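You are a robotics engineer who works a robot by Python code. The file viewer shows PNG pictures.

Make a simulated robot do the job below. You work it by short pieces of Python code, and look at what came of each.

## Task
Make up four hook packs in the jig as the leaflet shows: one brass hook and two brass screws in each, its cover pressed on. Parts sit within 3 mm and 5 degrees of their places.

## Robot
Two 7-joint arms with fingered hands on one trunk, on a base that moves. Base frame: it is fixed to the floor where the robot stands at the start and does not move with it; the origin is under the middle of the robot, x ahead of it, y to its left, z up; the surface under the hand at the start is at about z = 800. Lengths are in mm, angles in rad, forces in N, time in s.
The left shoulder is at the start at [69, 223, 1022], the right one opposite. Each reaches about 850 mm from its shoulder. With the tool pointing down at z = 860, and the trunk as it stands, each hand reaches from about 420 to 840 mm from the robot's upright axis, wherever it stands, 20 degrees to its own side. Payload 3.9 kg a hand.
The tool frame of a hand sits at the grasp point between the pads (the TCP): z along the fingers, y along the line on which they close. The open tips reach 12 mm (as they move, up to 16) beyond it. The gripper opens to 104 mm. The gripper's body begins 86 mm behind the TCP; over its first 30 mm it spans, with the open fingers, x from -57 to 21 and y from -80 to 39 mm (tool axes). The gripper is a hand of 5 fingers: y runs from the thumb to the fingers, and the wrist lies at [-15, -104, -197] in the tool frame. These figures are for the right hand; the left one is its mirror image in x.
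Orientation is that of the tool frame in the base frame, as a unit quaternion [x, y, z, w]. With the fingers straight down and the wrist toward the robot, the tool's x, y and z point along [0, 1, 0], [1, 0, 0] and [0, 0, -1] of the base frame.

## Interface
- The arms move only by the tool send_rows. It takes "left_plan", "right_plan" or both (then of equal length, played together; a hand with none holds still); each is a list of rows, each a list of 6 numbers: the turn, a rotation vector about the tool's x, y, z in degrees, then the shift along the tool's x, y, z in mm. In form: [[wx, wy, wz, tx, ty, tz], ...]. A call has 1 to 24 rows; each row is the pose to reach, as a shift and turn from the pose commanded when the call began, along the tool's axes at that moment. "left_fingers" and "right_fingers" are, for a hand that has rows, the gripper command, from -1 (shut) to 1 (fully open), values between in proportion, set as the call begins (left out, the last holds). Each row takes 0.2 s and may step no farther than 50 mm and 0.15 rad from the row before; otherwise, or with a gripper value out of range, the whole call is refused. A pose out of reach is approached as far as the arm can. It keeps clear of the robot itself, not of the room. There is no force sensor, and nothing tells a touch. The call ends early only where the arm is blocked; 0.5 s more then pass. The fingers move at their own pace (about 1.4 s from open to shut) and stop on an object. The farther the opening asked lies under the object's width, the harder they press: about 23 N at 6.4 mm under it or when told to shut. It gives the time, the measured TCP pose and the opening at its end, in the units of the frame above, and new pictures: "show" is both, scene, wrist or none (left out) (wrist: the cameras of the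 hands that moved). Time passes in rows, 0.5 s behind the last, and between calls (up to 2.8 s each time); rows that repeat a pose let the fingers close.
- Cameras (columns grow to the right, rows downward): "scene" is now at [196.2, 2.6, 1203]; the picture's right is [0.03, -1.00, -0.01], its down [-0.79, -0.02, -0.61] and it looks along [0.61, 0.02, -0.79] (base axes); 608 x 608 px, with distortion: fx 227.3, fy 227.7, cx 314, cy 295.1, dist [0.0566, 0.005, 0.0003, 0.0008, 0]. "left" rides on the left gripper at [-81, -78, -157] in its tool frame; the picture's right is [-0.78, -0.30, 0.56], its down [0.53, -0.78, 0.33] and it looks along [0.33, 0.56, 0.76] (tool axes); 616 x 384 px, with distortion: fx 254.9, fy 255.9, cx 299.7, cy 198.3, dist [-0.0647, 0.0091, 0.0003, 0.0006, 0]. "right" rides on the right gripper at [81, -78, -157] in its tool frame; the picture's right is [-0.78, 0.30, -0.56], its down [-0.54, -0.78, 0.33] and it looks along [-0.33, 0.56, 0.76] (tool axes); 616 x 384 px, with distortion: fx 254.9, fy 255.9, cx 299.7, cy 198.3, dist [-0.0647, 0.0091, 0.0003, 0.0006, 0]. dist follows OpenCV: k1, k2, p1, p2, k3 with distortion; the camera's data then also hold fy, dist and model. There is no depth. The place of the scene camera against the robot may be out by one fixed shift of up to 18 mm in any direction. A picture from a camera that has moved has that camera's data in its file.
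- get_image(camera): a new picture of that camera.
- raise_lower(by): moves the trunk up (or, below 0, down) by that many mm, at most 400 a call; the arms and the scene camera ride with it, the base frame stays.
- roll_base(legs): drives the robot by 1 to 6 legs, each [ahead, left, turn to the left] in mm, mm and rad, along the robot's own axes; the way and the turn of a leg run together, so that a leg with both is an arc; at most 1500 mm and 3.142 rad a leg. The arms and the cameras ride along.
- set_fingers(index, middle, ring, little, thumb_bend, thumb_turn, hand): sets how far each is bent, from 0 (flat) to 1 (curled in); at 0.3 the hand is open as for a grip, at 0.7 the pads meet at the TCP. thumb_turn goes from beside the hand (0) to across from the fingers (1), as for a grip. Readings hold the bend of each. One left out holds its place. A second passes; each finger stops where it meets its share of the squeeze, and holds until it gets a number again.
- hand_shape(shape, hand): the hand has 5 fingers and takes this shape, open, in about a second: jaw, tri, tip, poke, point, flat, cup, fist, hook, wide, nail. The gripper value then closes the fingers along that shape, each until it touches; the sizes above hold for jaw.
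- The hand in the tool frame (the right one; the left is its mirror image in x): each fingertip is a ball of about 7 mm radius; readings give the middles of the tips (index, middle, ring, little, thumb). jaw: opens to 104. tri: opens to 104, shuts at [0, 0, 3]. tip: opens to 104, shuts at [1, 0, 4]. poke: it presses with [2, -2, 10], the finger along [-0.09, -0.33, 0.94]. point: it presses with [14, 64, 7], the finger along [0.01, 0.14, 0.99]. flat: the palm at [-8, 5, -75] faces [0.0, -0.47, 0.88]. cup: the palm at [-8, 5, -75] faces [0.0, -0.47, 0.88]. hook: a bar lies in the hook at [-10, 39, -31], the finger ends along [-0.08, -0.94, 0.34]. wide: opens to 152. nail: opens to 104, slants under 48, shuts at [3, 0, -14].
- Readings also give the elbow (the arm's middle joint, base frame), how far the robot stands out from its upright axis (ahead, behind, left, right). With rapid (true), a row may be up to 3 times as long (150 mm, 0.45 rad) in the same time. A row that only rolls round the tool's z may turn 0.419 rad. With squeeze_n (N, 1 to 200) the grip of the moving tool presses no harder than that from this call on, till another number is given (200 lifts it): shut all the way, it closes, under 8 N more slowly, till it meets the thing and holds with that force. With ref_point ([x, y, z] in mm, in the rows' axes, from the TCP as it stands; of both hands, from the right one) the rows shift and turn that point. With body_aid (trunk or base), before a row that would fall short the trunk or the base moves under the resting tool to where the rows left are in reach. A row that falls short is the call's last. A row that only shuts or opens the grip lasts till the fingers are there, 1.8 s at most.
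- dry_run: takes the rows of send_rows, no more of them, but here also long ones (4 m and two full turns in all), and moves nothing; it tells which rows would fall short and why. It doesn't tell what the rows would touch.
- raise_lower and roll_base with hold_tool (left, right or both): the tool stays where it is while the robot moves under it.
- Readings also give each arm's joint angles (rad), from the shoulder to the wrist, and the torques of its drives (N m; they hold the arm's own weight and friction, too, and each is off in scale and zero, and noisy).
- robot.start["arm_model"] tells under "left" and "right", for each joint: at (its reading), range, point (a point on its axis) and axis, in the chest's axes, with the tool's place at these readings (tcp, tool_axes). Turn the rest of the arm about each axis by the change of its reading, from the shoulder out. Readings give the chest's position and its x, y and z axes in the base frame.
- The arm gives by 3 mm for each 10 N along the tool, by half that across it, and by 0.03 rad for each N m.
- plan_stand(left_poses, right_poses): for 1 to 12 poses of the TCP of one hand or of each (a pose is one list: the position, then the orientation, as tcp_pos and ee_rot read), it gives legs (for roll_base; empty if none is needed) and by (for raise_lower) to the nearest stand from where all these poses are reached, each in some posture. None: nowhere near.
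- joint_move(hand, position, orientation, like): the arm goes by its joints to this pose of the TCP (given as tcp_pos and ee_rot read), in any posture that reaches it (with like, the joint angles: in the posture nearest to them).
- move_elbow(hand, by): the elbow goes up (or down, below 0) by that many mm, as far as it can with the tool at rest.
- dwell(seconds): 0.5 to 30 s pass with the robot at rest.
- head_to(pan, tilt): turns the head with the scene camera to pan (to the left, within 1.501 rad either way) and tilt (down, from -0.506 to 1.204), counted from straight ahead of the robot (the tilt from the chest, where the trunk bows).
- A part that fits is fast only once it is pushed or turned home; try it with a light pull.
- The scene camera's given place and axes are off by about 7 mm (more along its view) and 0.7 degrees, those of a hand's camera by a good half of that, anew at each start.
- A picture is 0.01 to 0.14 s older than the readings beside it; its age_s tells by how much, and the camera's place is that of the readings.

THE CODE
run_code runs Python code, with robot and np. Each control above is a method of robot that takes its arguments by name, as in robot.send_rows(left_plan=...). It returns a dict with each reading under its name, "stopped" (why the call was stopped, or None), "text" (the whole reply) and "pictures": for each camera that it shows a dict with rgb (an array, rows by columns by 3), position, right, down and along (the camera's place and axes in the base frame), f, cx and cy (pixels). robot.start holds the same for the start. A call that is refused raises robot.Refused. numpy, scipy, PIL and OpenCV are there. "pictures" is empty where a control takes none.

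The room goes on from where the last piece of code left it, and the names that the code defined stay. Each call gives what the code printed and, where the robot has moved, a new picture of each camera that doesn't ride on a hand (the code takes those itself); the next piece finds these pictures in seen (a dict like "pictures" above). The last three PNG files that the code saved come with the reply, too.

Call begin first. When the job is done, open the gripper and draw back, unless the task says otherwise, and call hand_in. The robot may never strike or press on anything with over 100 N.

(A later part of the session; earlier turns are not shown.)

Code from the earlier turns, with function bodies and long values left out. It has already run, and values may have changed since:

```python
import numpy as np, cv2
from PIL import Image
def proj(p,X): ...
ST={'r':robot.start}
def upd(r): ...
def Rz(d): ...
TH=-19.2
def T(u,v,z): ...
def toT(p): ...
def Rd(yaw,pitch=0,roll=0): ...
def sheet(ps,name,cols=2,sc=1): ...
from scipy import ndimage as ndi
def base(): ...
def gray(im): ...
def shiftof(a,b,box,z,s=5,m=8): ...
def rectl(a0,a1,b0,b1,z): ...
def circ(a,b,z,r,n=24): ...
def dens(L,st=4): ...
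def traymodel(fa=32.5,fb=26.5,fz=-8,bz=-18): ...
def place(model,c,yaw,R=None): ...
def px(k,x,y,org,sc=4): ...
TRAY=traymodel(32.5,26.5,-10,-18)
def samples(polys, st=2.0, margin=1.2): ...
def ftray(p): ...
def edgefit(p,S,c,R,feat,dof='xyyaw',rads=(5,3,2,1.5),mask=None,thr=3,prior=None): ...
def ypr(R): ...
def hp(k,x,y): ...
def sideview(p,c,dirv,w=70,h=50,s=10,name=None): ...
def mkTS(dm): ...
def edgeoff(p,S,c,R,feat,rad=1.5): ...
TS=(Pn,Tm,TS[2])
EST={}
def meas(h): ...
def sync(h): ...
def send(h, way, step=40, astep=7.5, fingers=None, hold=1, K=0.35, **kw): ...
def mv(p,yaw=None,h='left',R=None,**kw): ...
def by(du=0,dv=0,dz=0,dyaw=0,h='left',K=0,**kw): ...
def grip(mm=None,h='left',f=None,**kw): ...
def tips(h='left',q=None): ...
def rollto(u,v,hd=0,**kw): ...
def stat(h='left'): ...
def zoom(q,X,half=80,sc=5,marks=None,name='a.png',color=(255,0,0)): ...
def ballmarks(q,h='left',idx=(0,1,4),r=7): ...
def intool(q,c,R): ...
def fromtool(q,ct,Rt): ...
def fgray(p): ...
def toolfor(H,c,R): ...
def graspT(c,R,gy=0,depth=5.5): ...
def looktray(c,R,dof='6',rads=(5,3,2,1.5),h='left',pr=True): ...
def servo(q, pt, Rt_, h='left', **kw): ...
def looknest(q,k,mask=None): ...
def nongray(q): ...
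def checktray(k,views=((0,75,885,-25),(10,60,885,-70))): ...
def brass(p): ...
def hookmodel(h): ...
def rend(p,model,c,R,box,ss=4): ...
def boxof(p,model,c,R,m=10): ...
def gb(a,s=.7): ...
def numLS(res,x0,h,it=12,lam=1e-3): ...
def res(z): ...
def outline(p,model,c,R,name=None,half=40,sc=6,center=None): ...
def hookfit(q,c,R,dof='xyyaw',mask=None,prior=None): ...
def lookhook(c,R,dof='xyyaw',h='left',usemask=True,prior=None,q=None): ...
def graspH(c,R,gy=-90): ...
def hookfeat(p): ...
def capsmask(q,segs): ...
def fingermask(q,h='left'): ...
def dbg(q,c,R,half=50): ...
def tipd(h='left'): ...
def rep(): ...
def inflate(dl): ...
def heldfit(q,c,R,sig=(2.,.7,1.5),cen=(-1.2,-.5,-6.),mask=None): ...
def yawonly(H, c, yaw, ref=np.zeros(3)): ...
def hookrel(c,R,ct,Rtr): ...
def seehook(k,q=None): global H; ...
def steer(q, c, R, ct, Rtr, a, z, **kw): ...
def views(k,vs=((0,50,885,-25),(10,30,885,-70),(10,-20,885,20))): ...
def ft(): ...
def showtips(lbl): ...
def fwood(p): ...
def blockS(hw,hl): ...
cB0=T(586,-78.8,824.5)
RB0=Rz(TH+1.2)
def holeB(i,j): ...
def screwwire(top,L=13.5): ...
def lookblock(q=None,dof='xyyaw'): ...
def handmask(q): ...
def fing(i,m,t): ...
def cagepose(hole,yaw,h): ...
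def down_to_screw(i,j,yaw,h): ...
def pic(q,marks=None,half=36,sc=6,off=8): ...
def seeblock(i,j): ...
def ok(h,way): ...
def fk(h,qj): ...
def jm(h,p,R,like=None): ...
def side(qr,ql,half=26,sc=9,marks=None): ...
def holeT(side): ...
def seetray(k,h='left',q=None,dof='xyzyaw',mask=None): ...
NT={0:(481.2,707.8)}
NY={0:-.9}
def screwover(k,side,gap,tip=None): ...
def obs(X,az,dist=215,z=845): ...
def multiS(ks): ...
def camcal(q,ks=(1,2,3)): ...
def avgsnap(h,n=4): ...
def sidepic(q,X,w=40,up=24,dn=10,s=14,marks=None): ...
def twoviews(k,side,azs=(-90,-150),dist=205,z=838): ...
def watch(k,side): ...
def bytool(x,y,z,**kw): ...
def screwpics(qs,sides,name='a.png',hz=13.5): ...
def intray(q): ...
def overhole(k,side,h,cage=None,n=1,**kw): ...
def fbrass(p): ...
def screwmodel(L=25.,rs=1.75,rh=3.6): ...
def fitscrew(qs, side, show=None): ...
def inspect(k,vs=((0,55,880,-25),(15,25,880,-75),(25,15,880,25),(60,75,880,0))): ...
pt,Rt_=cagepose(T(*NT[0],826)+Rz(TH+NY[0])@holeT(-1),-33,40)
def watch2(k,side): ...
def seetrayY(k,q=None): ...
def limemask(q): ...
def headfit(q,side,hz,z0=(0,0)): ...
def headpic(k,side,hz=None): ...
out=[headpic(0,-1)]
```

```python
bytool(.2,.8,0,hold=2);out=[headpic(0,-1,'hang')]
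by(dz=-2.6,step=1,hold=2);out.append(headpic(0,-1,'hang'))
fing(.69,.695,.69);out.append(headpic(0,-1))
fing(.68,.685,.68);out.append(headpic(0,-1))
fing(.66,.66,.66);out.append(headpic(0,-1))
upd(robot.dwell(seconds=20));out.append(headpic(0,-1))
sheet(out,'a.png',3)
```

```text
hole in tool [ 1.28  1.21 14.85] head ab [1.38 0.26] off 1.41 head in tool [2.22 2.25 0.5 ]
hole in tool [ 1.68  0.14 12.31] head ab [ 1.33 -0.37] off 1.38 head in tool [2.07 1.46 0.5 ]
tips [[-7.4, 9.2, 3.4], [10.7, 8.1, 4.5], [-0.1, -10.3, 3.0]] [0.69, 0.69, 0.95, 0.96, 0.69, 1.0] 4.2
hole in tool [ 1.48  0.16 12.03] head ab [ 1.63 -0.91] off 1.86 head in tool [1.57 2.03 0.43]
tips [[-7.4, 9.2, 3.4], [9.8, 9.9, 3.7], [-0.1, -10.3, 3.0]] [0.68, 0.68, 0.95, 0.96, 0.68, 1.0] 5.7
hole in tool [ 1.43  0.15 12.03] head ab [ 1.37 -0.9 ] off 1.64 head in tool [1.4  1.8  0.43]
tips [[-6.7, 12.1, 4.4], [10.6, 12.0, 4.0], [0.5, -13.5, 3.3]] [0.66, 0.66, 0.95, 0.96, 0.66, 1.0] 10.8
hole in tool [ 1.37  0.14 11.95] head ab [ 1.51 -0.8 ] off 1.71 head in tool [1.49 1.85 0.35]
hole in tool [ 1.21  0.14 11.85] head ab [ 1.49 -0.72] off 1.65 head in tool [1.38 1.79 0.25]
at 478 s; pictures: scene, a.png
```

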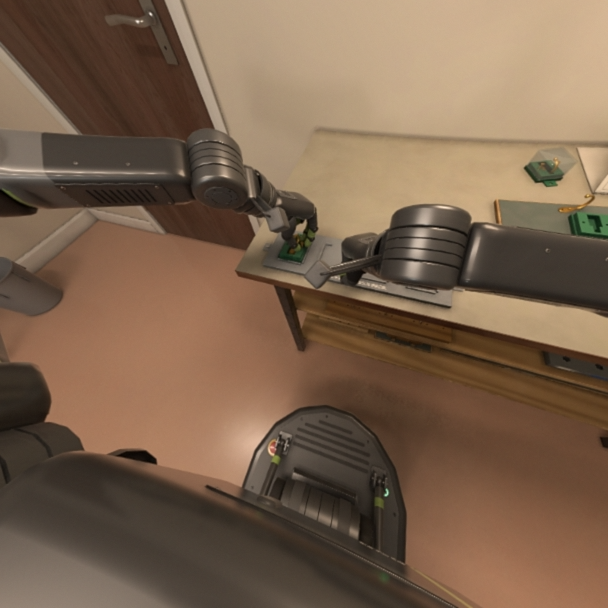

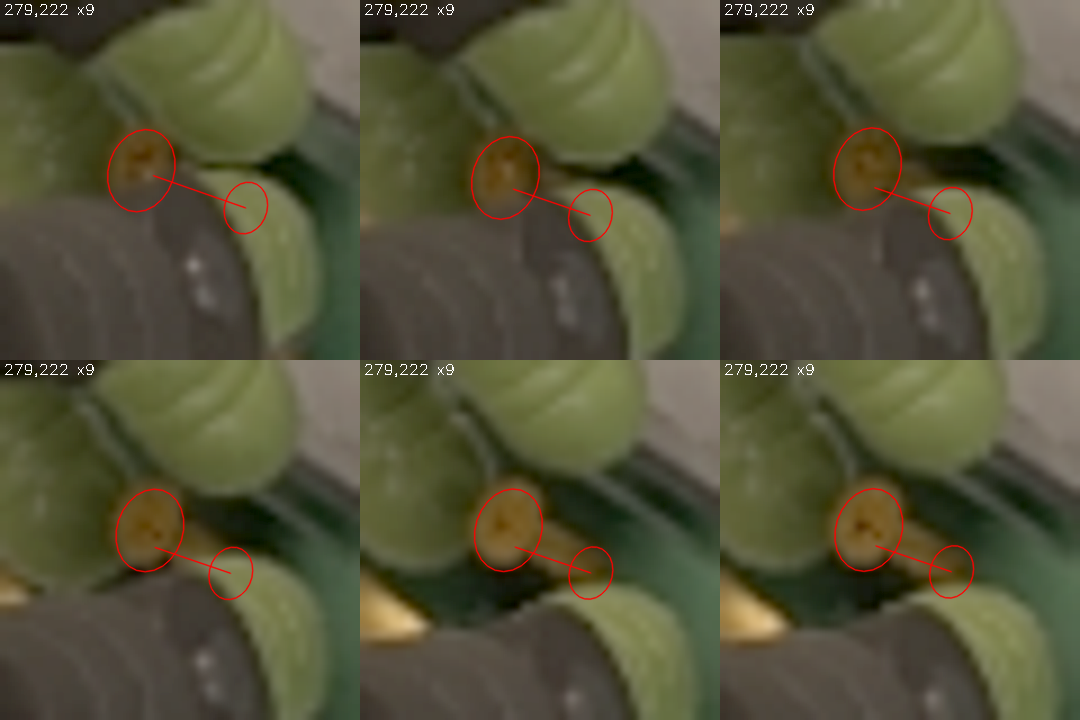

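```python
by(dz=15,step=5);by(dz=25,step=10);mv((400,420,920),40,h='right')
out=[];qs=inspect(0);fitscrew(qs,-1,out);sheet(out,'a.png',4)
```

```text
tray [481.79 708.14 826.14] -0.75
screw -1: head [ 1.6  -1.63 12.3 ] off 2.29 rim [0.06 0.01] lean(by head) 7.4 dil -0.25 views 4
at 490 s; pictures: scene, a.png
```

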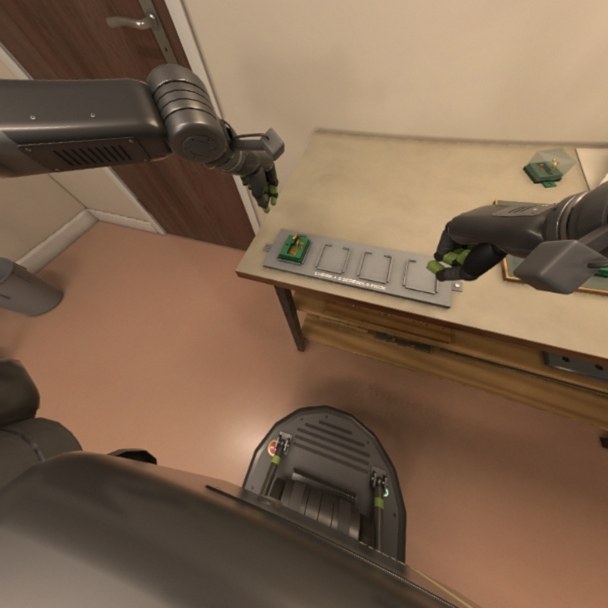

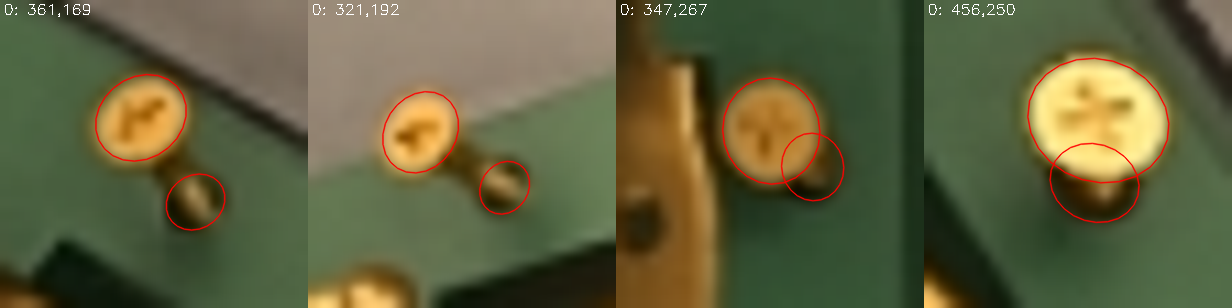

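```python
def setht(k,side,tgt,tol=.3,n=4):
    # nudge the hand until the hole lies at tgt in the tool frame
    for i in range(n):
        q=seetrayY(k);hole=q['ct']+q['Rtr']@holeT(side);ht=(hole-q['tcp'])@q['Rt'];e=ht-np.array(tgt)
        if np.abs(e[:2]).max()<tol and abs(e[2])<.6: break
        bytool(*(e*(1 if i==0 else .8)),step=2,hold=2)
    print('  setht',i,ht);return ht
def regrab(k,side):
    pt,Rt_=cagepose(T(*NT[k],826)+Rz(TH+NY[k])@holeT(side),33*side,42)
    send('left',[(pt+[0,0,20],Rt_),(pt,Rt_)],step=25)
    overhole(k,side,28,cage=(1.6,1.5,0));overhole(k,side,13.5,cage=(1.6,1.5,0));setht(k,side,(1.6,1.5,12.8),tol=.6)
    fing(.685,.69,.685);fing(.70,.708,.70);by(dz=2,hold=2)
regrab(0,-1)
setht(0,-1,(1.4,1.1,14.5));out=[headpic(0,-1,'hang')]
by(dz=-2.3,step=1,hold=2);out.append(headpic(0,-1,'hang'))
fing(.69,.695,.69);out.append(headpic(0,-1))
fing(.68,.685,.68);fing(.66,.66,.66);out.append(headpic(0,-1))
sheet(out,'a.png',4)
by(dz=15,step=5);by(dz=25,step=10)
out=[];qs=inspect(0);fitscrew(qs,-1,out);sheet(out,'b.png',4)
```

```text
tray left [482.22 707.27 826.27] -0.76 (101, 101, 0.06)
   tray left [479.95 707.72 826.75] -0.93 (58, 58, 0.03)
  setht 1 [ 2.09  1.41 12.57]
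tips [[-5.3, 9.6, 4.0], [10.6, 9.3, 3.5], [-0.5, -10.9, 3.7]] [0.68, 0.69, 0.95, 0.96, 0.68, 1.0] 6.1
tips [[-6.3, 7.0, 3.8], [10.8, 6.7, 3.6], [0.4, -9.1, 3.6]] [0.7, 0.7, 0.95, 0.96, 0.7, 1.0] 1.8
  setht 3 [ 0.84  1.37 14.59]
hole in tool [ 1.62  0.56 14.45] head ab [ 0.   -0.26] off 0.26 head in tool [1.41 0.85 0.5 ]
hole in tool [ 1.11  1.39 12.3 ] head ab [0.73 0.47] off 0.86 head in tool [1.9  1.85 0.5 ]
tips [[-6.1, 7.2, 4.3], [11.1, 7.5, 3.9], [-0.6, -9.7, 3.2]] [0.69, 0.69, 0.95, 0.96, 0.69, 1.0] 4.4
hole in tool [ 1.29  1.34 12.51] head ab [0.74 0.69] off 1.01 head in tool [2.27 1.69 0.91]
tips [[-6.5, 10.0, 4.4], [11.1, 9.1, 4.6], [-0.9, -11.3, 3.6]] [0.68, 0.68, 0.95, 0.96, 0.68, 1.0] 6.2
tips [[-6.2, 11.7, 3.7], [11.4, 12.8, 4.4], [0.1, -13.2, 3.3]] [0.66, 0.66, 0.95, 0.96, 0.67, 1.0] 11.3
hole in tool [ 0.86  1.29 12.1 ] head ab [0.43 1.21] off 1.29 head in tool [2.12 1.11 0.5 ]
tray [481.17 707.91 826.99] -0.76
screw -1: head [ 0.43  0.48 11.8 ] off 0.64 rim [0.32 0.53] lean(by head) -0.3 dil -0.26 views 4
at 514 s; pictures: scene, a.png, b.png
```

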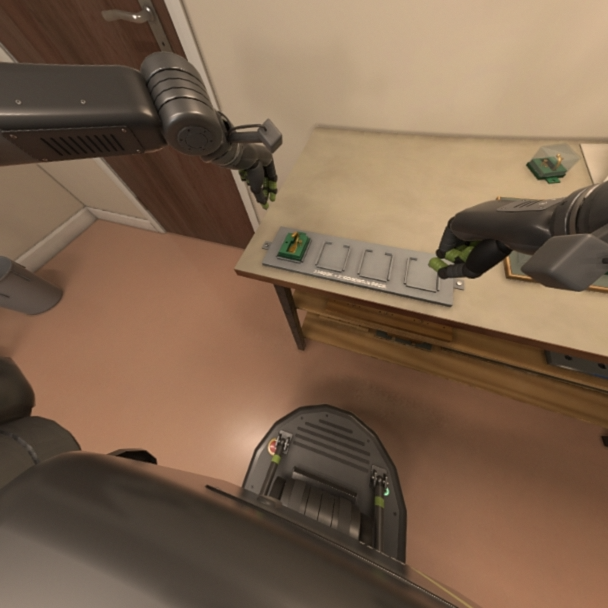

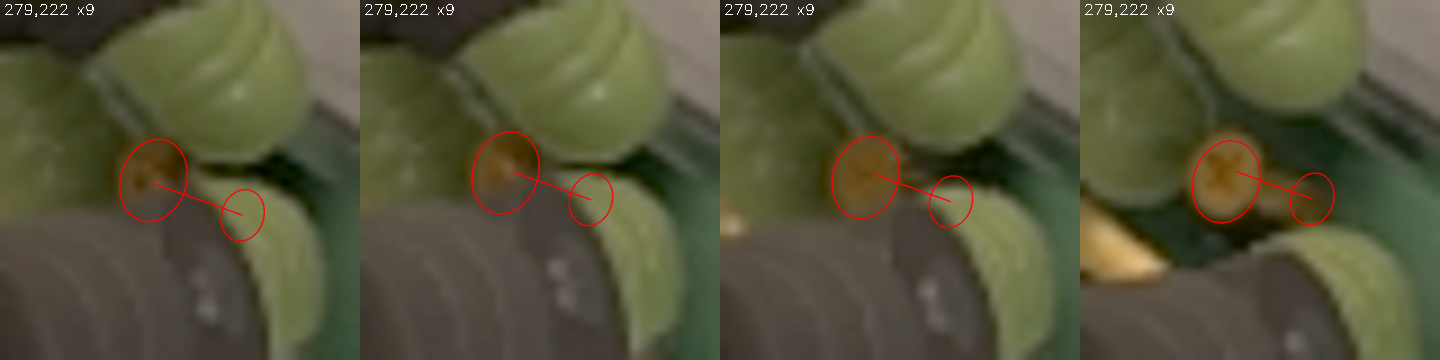

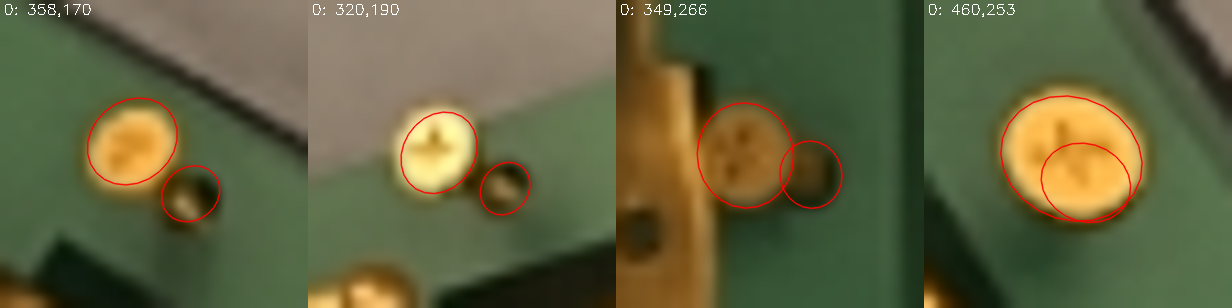

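```python
def parkright():
    b=base();p=toT(EST['right'][0])
    way=[(T(p[0],p[1],max(p[2],900)),EST['right'][1]),(T(b[0]+470,b[1]-330,960),Rd(40))]
    if ok('right',way): send('right',way)
def carrypose(yaw=0,z=910):
    b=base();p=toT(EST['left'][0])
    way=[(T(p[0],p[1],max(p[2],z)),EST['left'][1]),(T(b[0]+520,b[1]+170,z),Rd(yaw))]
    send('left',way,step=25,astep=6)
def pickscrew(i,j):
    global out
    hole=cB0+RB0@holeB(i,j)
    parkright();carrypose();rollto(10,toT(hole)[1]-60)
    fing(.65,.65,.65)
    pt,Rt_=cagepose(hole,0,13.5)
    assert ok('left',[(pt+[0,0,60],Rt_),(pt,Rt_)])
    send('left',[(pt+[0,0,65],Rt_)]);send('left',[(pt+[0,0,22],Rt_)],step=15,hold=2)
    out=[];down_to_screw(i,j,0,22);down_to_screw(i,j,0,15);down_to_screw(i,j,0,13);q=seeblock(i,j)
    fing(.685,.69,.685);fing(.70,.708,.70);q=seeblock(i,j)
    by(dz=6,step=2);q=seeblock(i,j)
    by(dz=10,step=3);by(dz=12,step=4);q=seeblock(i,j)
    sheet(out,'a.png',2)
pickscrew(0,1)
```

```text
base [   5.71 -115.23    0.01]
tips [[-6.7, 12.7, 4.2], [11.4, 13.7, 3.2], [-0.1, -14.2, 3.0]] [0.65, 0.65, 0.95, 0.96, 0.66, 1.0] 13.6
block [586.3  -79.42 824.06] [ 1.27 -0.    0.  ] (92, 92, 0.04)
  hole in tool [ 2.22 -0.86 35.2 ]
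block [584.69 -79.9  824.29] [ 1.14 -0.    0.  ] (87, 87, 0.04)
  hole in tool [ 0.75  0.13 22.08]
block [586.95 -80.71 824.62] [ 1.14 -0.    0.  ] (87, 87, 0.03)
  hole in tool [ 1.89  1.35 14.14]
block [584.95 -79.25 824.18] [ 1.07 -0.    0.  ] (88, 87, 0.05)
  hole in tool [ 1.69  0.94 13.34]
tips [[-5.9, 10.6, 4.0], [11.4, 9.6, 3.4], [-0.3, -11.1, 3.1]] [0.68, 0.68, 0.95, 0.96, 0.68, 1.0] 6.5
tips [[-5.7, 6.1, 4.2], [11.7, 6.9, 3.9], [-0.8, -8.6, 2.2]] [0.7, 0.7, 0.95, 0.96, 0.7, 1.0] 1.2
block [585.04 -79.24 824.2 ] [ 1.06 -0.    0.  ] (89, 89, 0.05)
  hole in tool [ 1.75  0.98 13.42]
block [585.13 -80.09 824.26] [ 1.2 -0.   0. ] (87, 87, 0.04)
  hole in tool [ 2.49  1.85 19.66]
block [585.22 -80.53 823.85] [ 1.17 -0.    0.  ] (108, 108, 0.03)
  hole in tool [ 1.   2.  41.4]
at 534 s; pictures: scene, a.png
```

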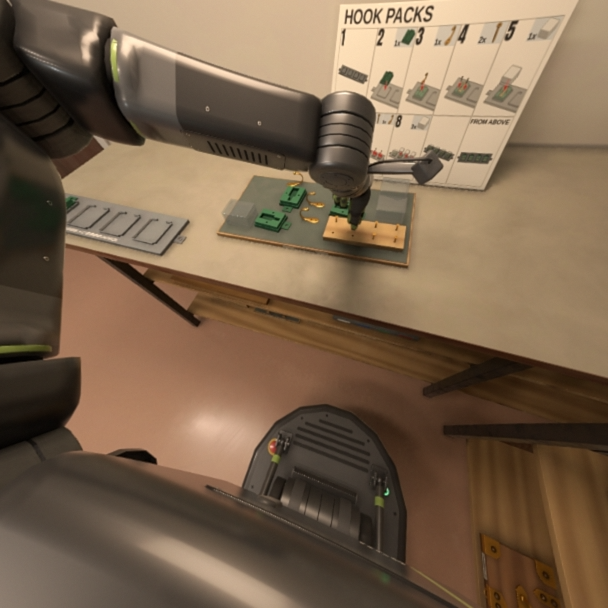

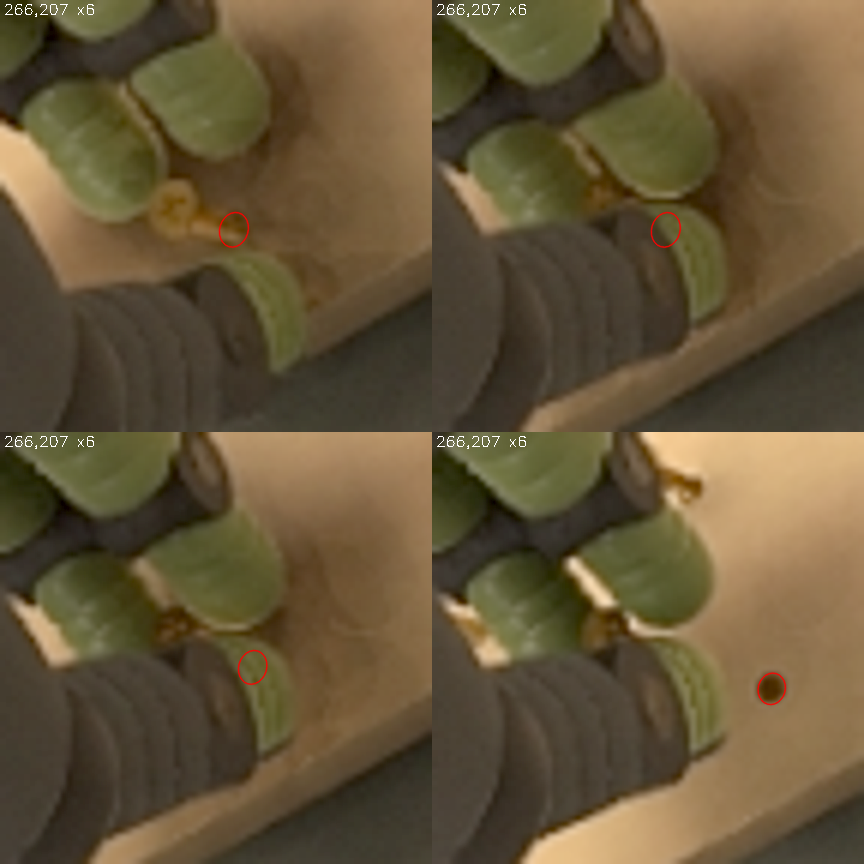

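```python
TIP0=np.array([1.,3.5,25.3])
def bringscrew(k,side,azs):
    by(dz=30,step=10);carrypose(0);rollto(-20,NT[k][1]-188)
    pt,Rt_=screwover(k,side,14)
    assert ok('left',[(pt+[0,0,40],Rt_),(pt-[0,0,25],Rt_)])
    send('left',[(pt+[0,0,40],Rt_)],step=20,astep=5);send('left',[(pt,Rt_)],step=8,hold=2)
    for h in (8,3.5):
        q=seetrayY(k);hole=q['ct']+q['Rtr']@holeT(side);servo(q,hole+[0,0,h]-Rt_@TIP0,Rt_,step=4,hold=2)
    q=seetrayY(k);print('hole in tool',(q['ct']+q['Rtr']@holeT(side)-q['tcp'])@q['Rt'])
    Image.fromarray(pic(q,place(TRAY[:4],q['ct'],0,q['Rtr']),half=50)).save('b.png')
    return twoviews(k,side,azs)
qs=bringscrew(0,1,(-140,-90))
```

```text
base [-16.32 504.81   0.12]
hole in tool [ 0.92  2.77 29.06]
   tray right [481.61 707.   826.  ] -0.56 (119, 116, 0.06)
   tray right [483.8  706.59 826.  ] -0.7 (145, 132, 0.1)
at 553 s; pictures: scene, b.png, a.png
```

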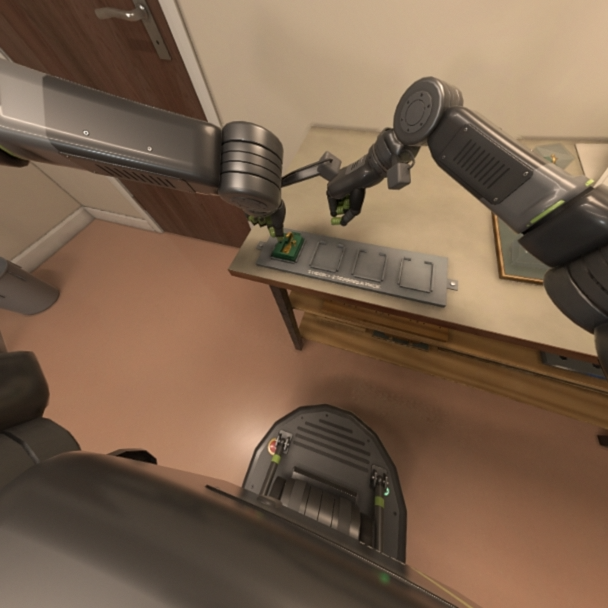

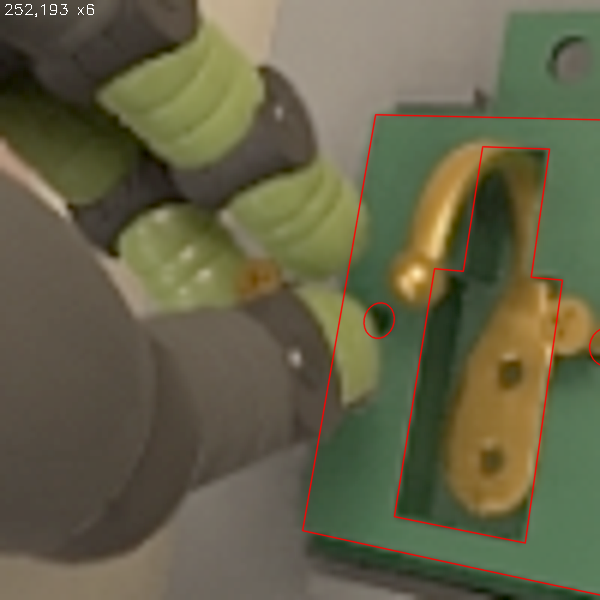

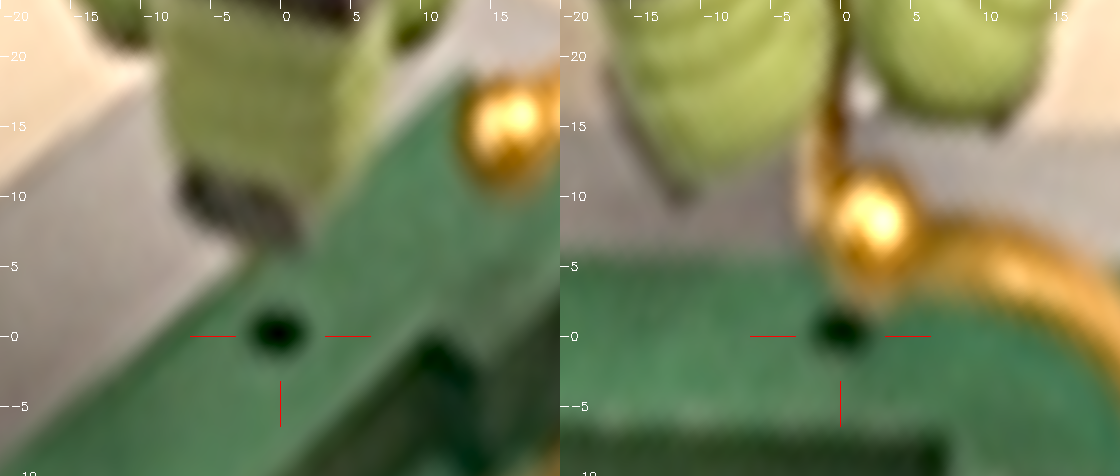

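```python
qs=twoviews(0,1,(-65,-110))
```

```text
DRY: right hand would fall short: row 2, 3 (row 2: the arm is stretched; short by 26.0 mm and 0.175 rad; no clear posture reaches the last pose from here; it does with the base 100.0 mm ahead and 0.0 to the left; it does with the tool turned by [0.052, -0.524, 0.0] rad about the base axes; with body_aid the robot looks for a place from which the rows are in reach)
   tray right [482.43 705.37 826.  ] -0.38 (128, 119, 0.09)
at 555 s; pictures: scene, a.png
```

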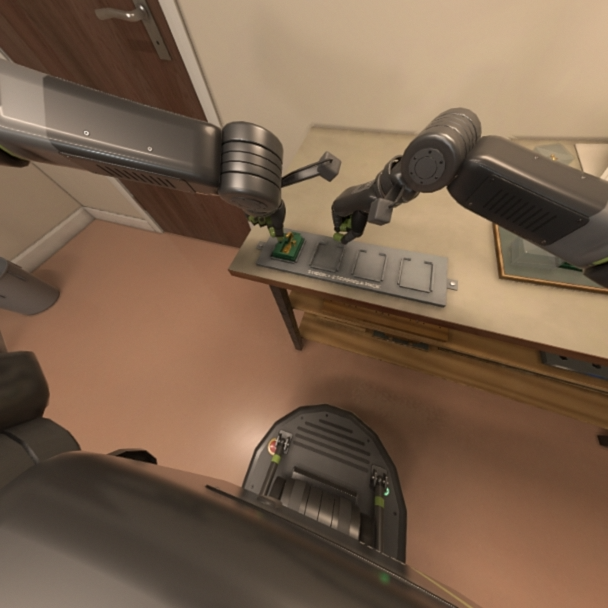

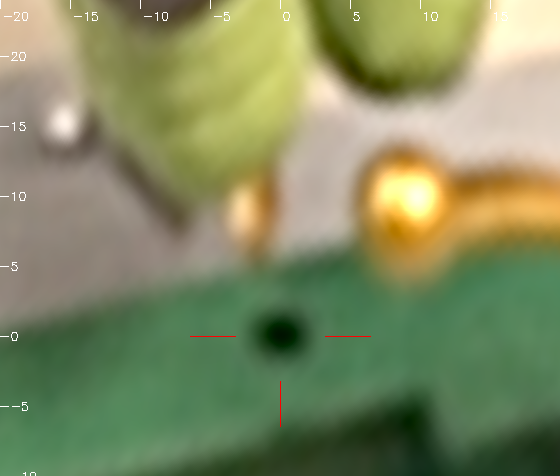

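```python
by(du=1.15,dv=-2.0,dz=-1.5,hold=2);out=[watch(0,1)]
for dz in (-2.5,-2.5):
    by(dz=dz,step=1.5,hold=2);out.append(watch(0,1))
sheet(out,'a.png',3)
```

```text
tray right [482.6  705.53 826.  ] -0.6 (117, 104, 0.08)
   tray left [482.04 706.7  825.67] -0.61 (115, 109, 0.07)
hole in tool [ 2.85  3.65 27.47]
   tray right [482.54 705.54 826.  ] -0.61 (109, 97, 0.08)
   tray left [482.29 705.36 825.8 ] -0.73 (121, 115, 0.08)
hole in tool [ 3.02  3.34 25.46]
   tray right [482.5  705.57 826.  ] -0.66 (105, 93, 0.08)
   tray left [483.82 706.4  826.2 ] -0.65 (114, 111, 0.08)
hole in tool [ 3.28  3.01 23.11]
at 558 s; pictures: scene, a.png
```

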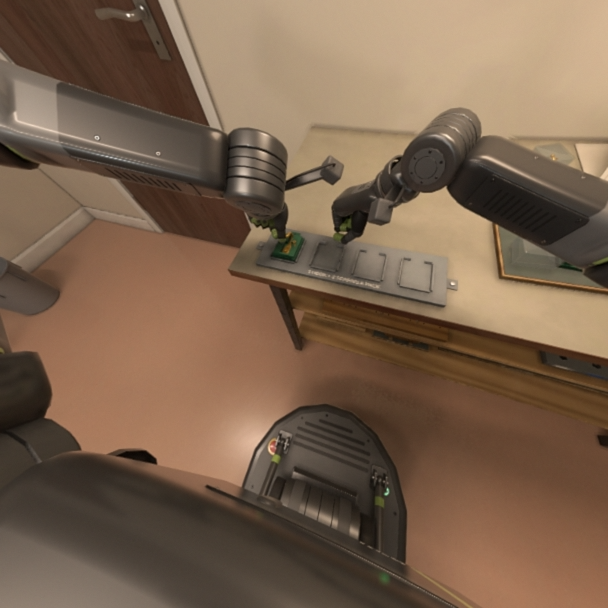

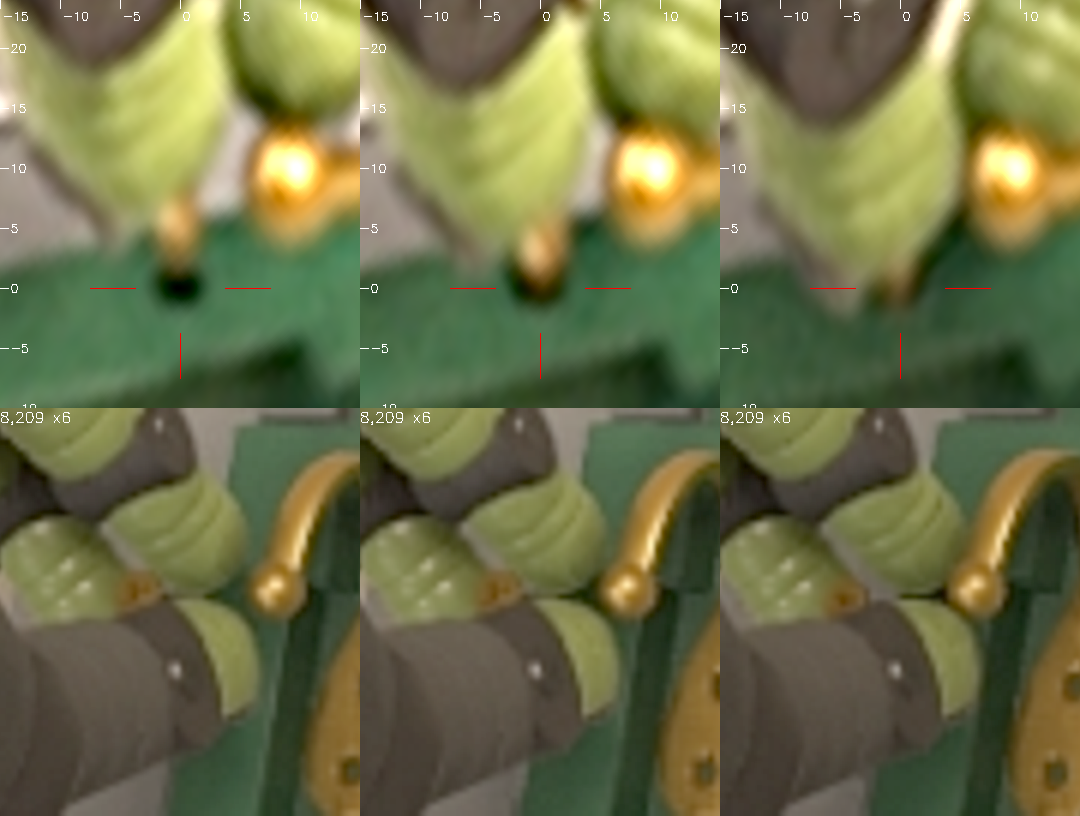

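```python
out=[out[-1]]
by(dz=-2,step=1,hold=2);out.append(watch(0,1))
sheet(out,'a.png',2);qs_=None
q=seetray(0,'right',avgsnap('right',3),dof='xyyaw')
```

```text
tray right [482.66 705.56 826.  ] -0.71 (106, 94, 0.09)
   tray left [483.23 707.66 826.26] -0.77 (109, 108, 0.09)
hole in tool [ 2.77  2.87 21.64]
   tray right [482.67 705.54 826.  ] -0.76 (104, 94, 0.07)
at 559 s; pictures: scene, a.png
```

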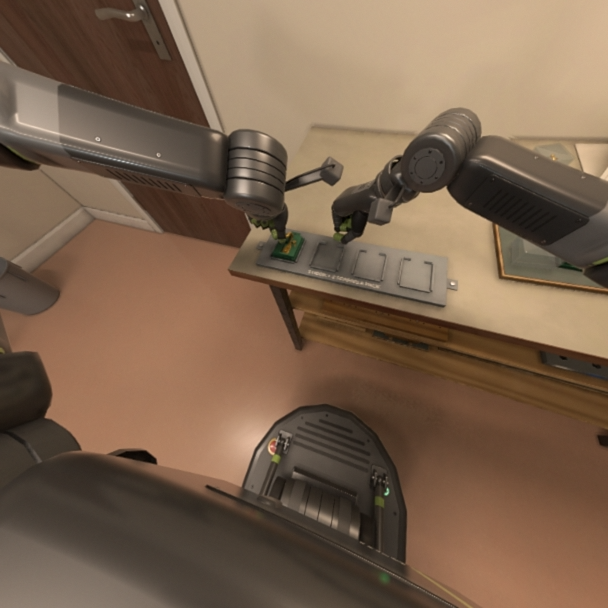

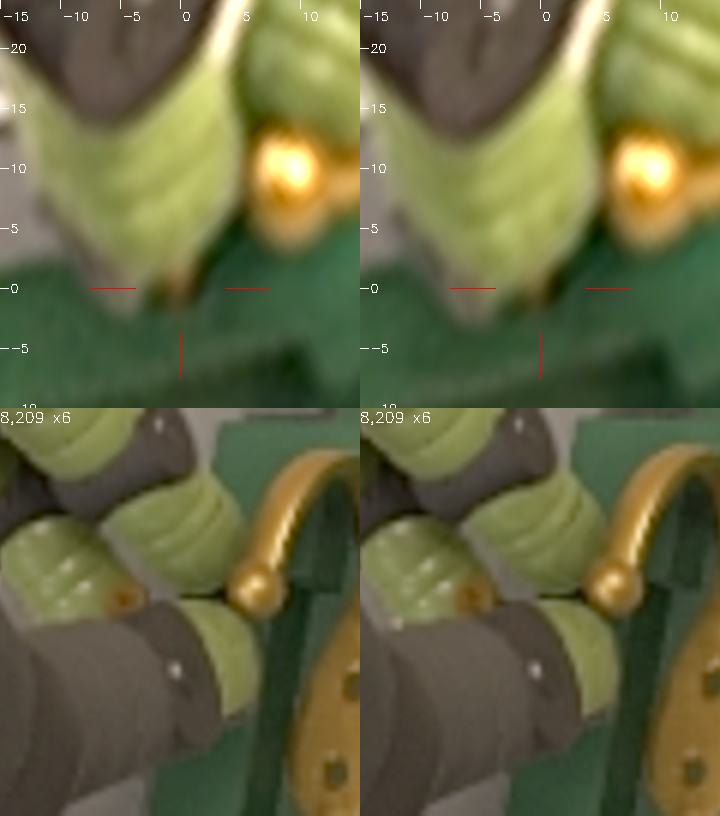

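```python
def headpx(q):
    im=q.get('f32',q['rgb'].astype(np.float32))[229:248,282:302]+1
    F=np.clip((im[...,0]/im[...,1]-1.1)/.3,0,1)*np.clip((.62-im[...,2]/im[...,0])/.2,0,1)
    F=F*(gb(F,1.)>.35);v,u=ndi.center_of_mass(F);return np.array([u+282,v+229]),F.sum()
def lookL(k,side):
    q=seetrayY(k);ht=(q['ct']+q['Rtr']@holeT(side)-q['tcp'])@q['Rt'];hp_,n=headpx(q);print('hole in tool',ht,'head px',hp_,n.round(1));return q,ht,hp_
lookL(0,1);by(dz=5,step=2,hold=2);lookL(0,1)
qs=twoviews(0,1,(-125,-108,-92))
```

```text
hole in tool [ 2.77  2.86 21.62] head px [291.21 240.39] 40.4
hole in tool [ 3.02  2.68 25.91] head px [294.72 239.63] 43.5
   tray right [482.89 706.47 826.  ] -0.47 (108, 106, 0.04)
   tray right [483.65 706.69 826.  ] -0.58 (114, 102, 0.08)
   tray right [484.28 705.73 826.  ] -0.66 (124, 121, 0.09)
at 566 s; pictures: scene, a.png
```

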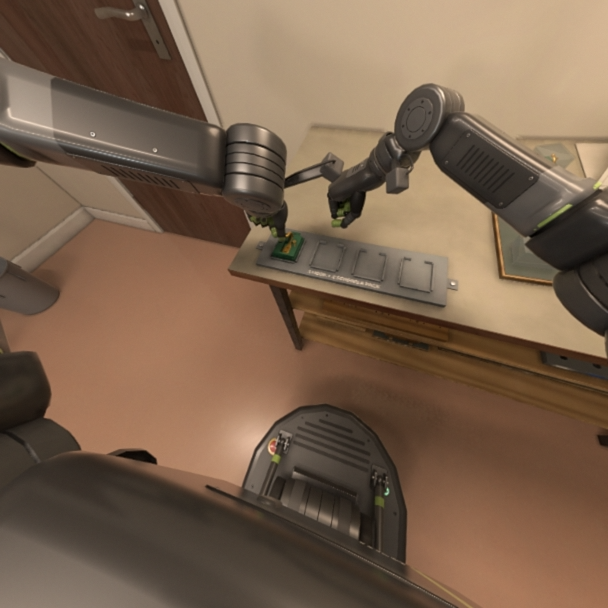

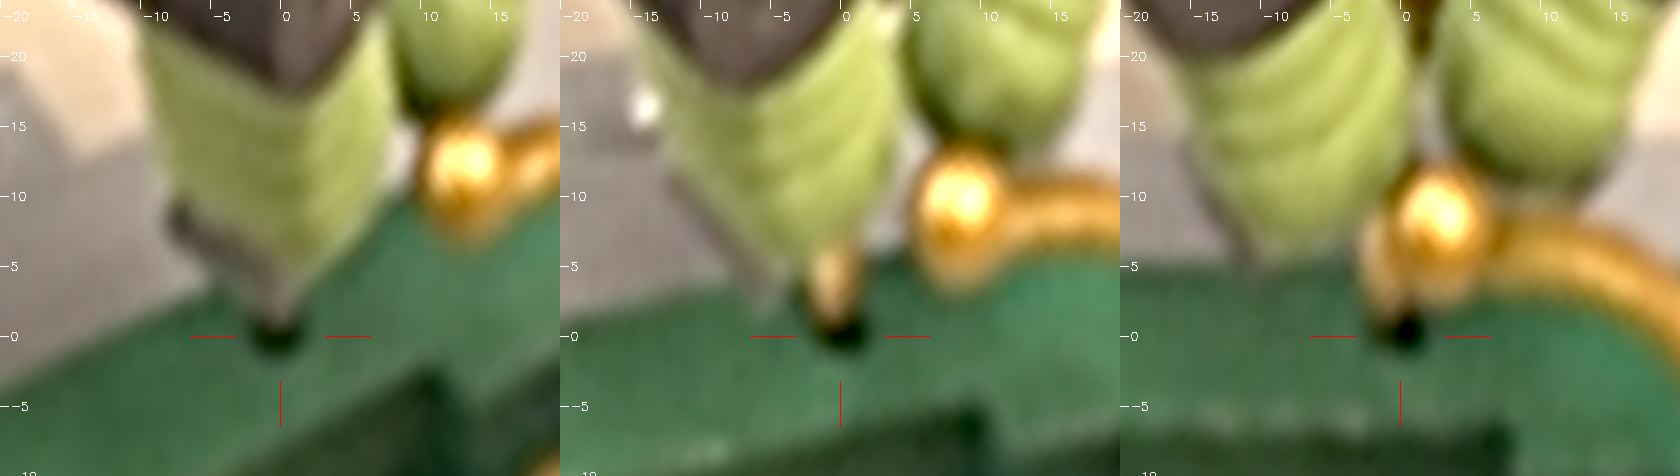

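```python
def probe(k,side,targets,z0=26.8,z1=22.3):
    for t in targets:
        setht(k,side,(t[0],t[1],z0),tol=.35,n=3);q,ht,h0=lookL(k,side)
        by(dz=-(ht[2]-z1),step=1.5,hold=2);q,ht,h1=lookL(k,side)
        print('  try',t,'head moved',h1-h0)
        if h1[0]-h0[0]>-1.2: return True
        by(dz=z0-ht[2],step=2,hold=2)
    return False
good=probe(0,1,[(2.7,1.8),(2.0,2.6),(3.5,3.8),(3.7,2.0),(2.0,4.0)]);print(good)
Image.fromarray(watch(0,1)).save('a.png')
```

```text
setht 2 [ 3.22  1.34 26.51]
hole in tool [ 2.58  2.08 26.37] head px [294.67 239.62] 43.7
hole in tool [ 2.55  2.53 22.62] head px [294.65 239.62] 44.5
  try (2.7, 1.8) head moved [-0.02  0.01]
True
   tray right [484.39 705.56 826.  ] -0.72 (125, 117, 0.09)
   tray left [481.31 705.96 825.82] -0.67 (116, 115, 0.07)
hole in tool [ 2.53  2.52 22.6 ]
at 569 s; pictures: scene, a.png
```

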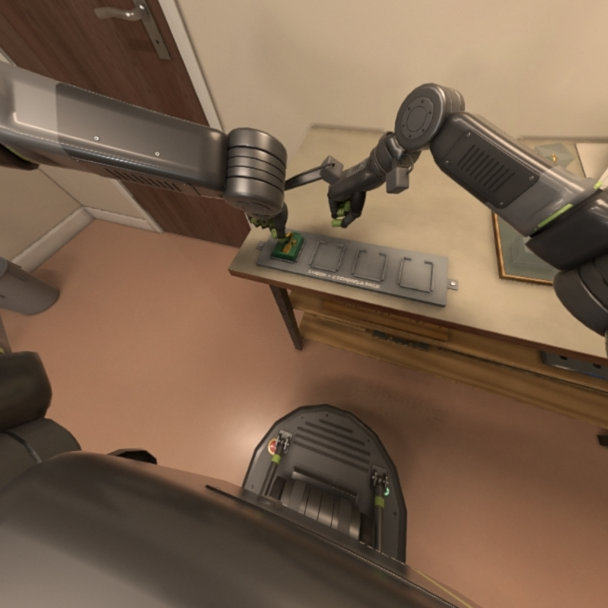

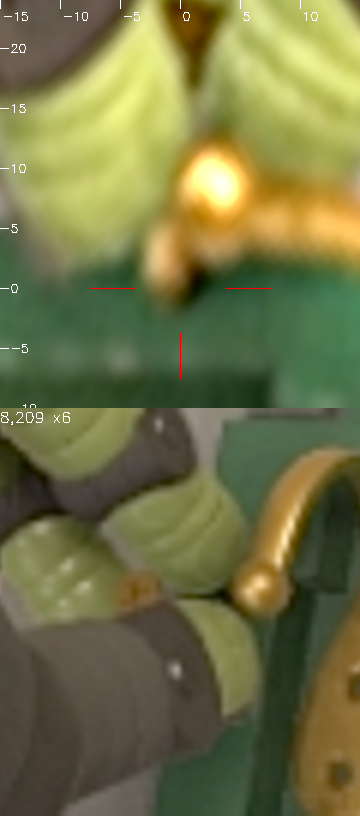

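```python
def seat(k,side,tgt=(1.4,1.35)):
    for rep_ in range(4):
        setht(k,side,(*tgt,14.6),tol=.35,n=3);q,ht,h0=lookL(k,side)
        bytool(*((ht[:2]-tgt)*.5),ht[2]-12.4,step=1,hold=2);q,ht,h1=lookL(k,side)
        if np.hypot(*(ht[:2]-tgt))<.55 or rep_==3: break
        by(dz=2.2,hold=2)
    out=[headpic(k,side,'hang')]
    fing(.69,.695,.69);fing(.68,.685,.68);fing(.66,.66,.66);out.append(headpic(k,side))
    sheet(out,'a.png',2);return ST['head']
def clearup(): by(dz=15,step=5);by(dz=27,step=10)
def rightaway():
    p=toT(EST['right'][0]);b=base();way=[(T(p[0],p[1],890),EST['right'][1]),(T(b[0]+440,b[1]-110,920),Rd(45))]
    if ok('right',way): send('right',way)
setht(0,1,(2.2,2.1,18.5),tol=.6,n=1);lookL(0,1)
seat(0,1)
clearup();rightaway()
out=[];qs=inspect(0);fitscrew(qs,-1,out);fitscrew(qs,1,out);sheet(out,'b.png',4)
```

```text
setht 0 [ 2.55  2.54 22.65]
hole in tool [ 1.59  1.85 18.24] head px [294.77 239.67] 44.7
  setht 1 [ 1.46  1.62 15.1 ]
hole in tool [ 1.51  1.63 15.19] head px [295.05 239.59] 48.1
hole in tool [ 1.72  1.28 12.41] head px [295.12 239.6 ] 43.3
hole in tool [ 1.72  1.29 12.42] head ab [0.51 0.47] off 0.69 head in tool [1.8  1.95 0.5 ]
tips [[-6.5, 9.1, 3.5], [10.6, 7.7, 4.4], [-1.2, -8.8, 2.4]] [0.69, 0.69, 0.95, 0.96, 0.7, 1.0] 3.2
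tips [[-6.5, 9.1, 3.5], [11.3, 10.3, 4.5], [0.4, -10.7, 3.4]] [0.68, 0.68, 0.95, 0.96, 0.69, 1.0] 6.3
tips [[-5.7, 12.2, 4.6], [11.3, 12.3, 3.8], [0.2, -13.3, 3.0]] [0.66, 0.66, 0.95, 0.96, 0.67, 1.0] 10.1
hole in tool [ 1.71  1.35 12.35] head ab [0.78 0.82] off 1.14 head in tool [1.94 2.43 0.74]
tray [481.73 707.31 827.  ] -0.7
screw -1: head [ 0.39  0.49 11.91] off 0.63 rim [0.25 0.42] lean(by head) -0.3 dil -0.26 views 4
screw 1: head [ 0.42  0.38 11.6 ] off 0.57 rim [0.52 0.02] lean(by head) -0.7 dil -0.21 views 4
at 591 s; pictures: scene, a.png, b.png
```

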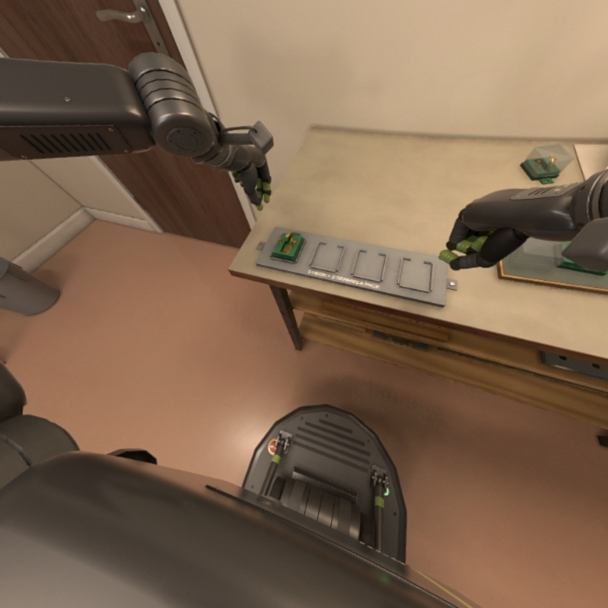

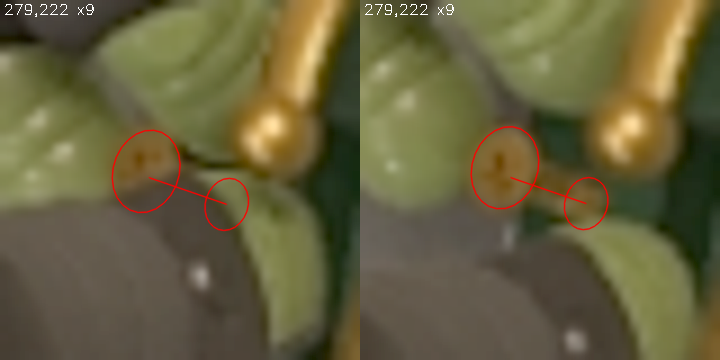

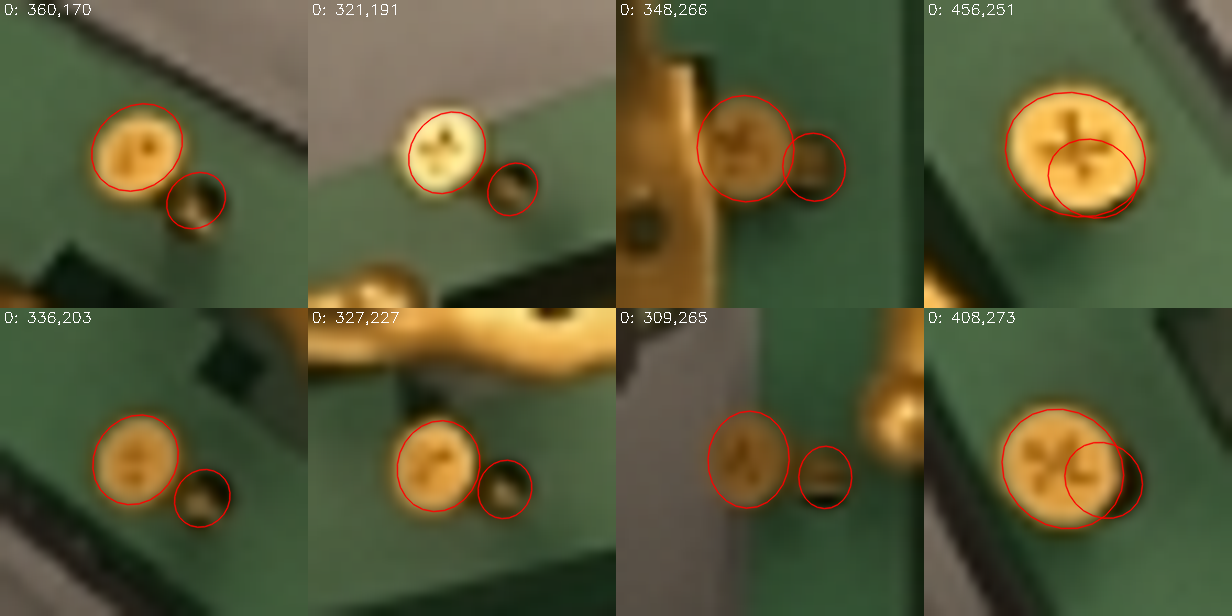

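```python
parkright();carrypose();rollto(0,200)
upd(robot.hand_shape(shape='tri',hand='left'));grip(90,squeeze_n=5)
KV=[]
for p,a in [((570,230,920),(0,0,0)),((600,290,910),(0,0,0)),((570,260,910),(-60,0,0)),((570,230,900),(-100,0,0)),((560,240,900),(0,-25,0)),((590,230,905),(50,0,0))]:
    if ok('left',[(T(*p),Rd(*a))]):
        mv(p,R=Rd(*a),hold=2);KV.append(avgsnap('left',3))
def enh(q,X,half=60,sc=4,marks=None,k=3.):
    cc=proj(q,X)[0];u0,v0=int(cc[0])-half,int(cc[1])-half
    f=q.get('f32',q['rgb'].astype(np.float32));g=np.log(f+10);m=cv2.GaussianBlur(g,(0,0),8)
    g=np.clip(np.exp(4.8+(m-4.8)*.4+(g-m)*k),0,255).astype(np.uint8)
    im=np.array(Image.fromarray(g).crop((u0,v0,u0+2*half,v0+2*half)).resize((2*half*sc,2*half*sc),Image.BICUBIC))
    for m in marks or []:
        uv=(proj(q,m)-[u0,v0]+.5)*sc-.5;cv2.polylines(im,[np.round(uv*16).astype(np.int32)],False,(255,0,0),1,cv2.LINE_AA,4)
    cv2.putText(im,f'{u0},{v0} x{sc}',(3,14),0,.5,(255,255,255),1);return im
sheet([enh(q,T(570,222,832)) for q in KV],'a.png',3)
```

```text
base [ -1.12 204.82   0.29]
at 613 s; pictures: scene, a.png
```

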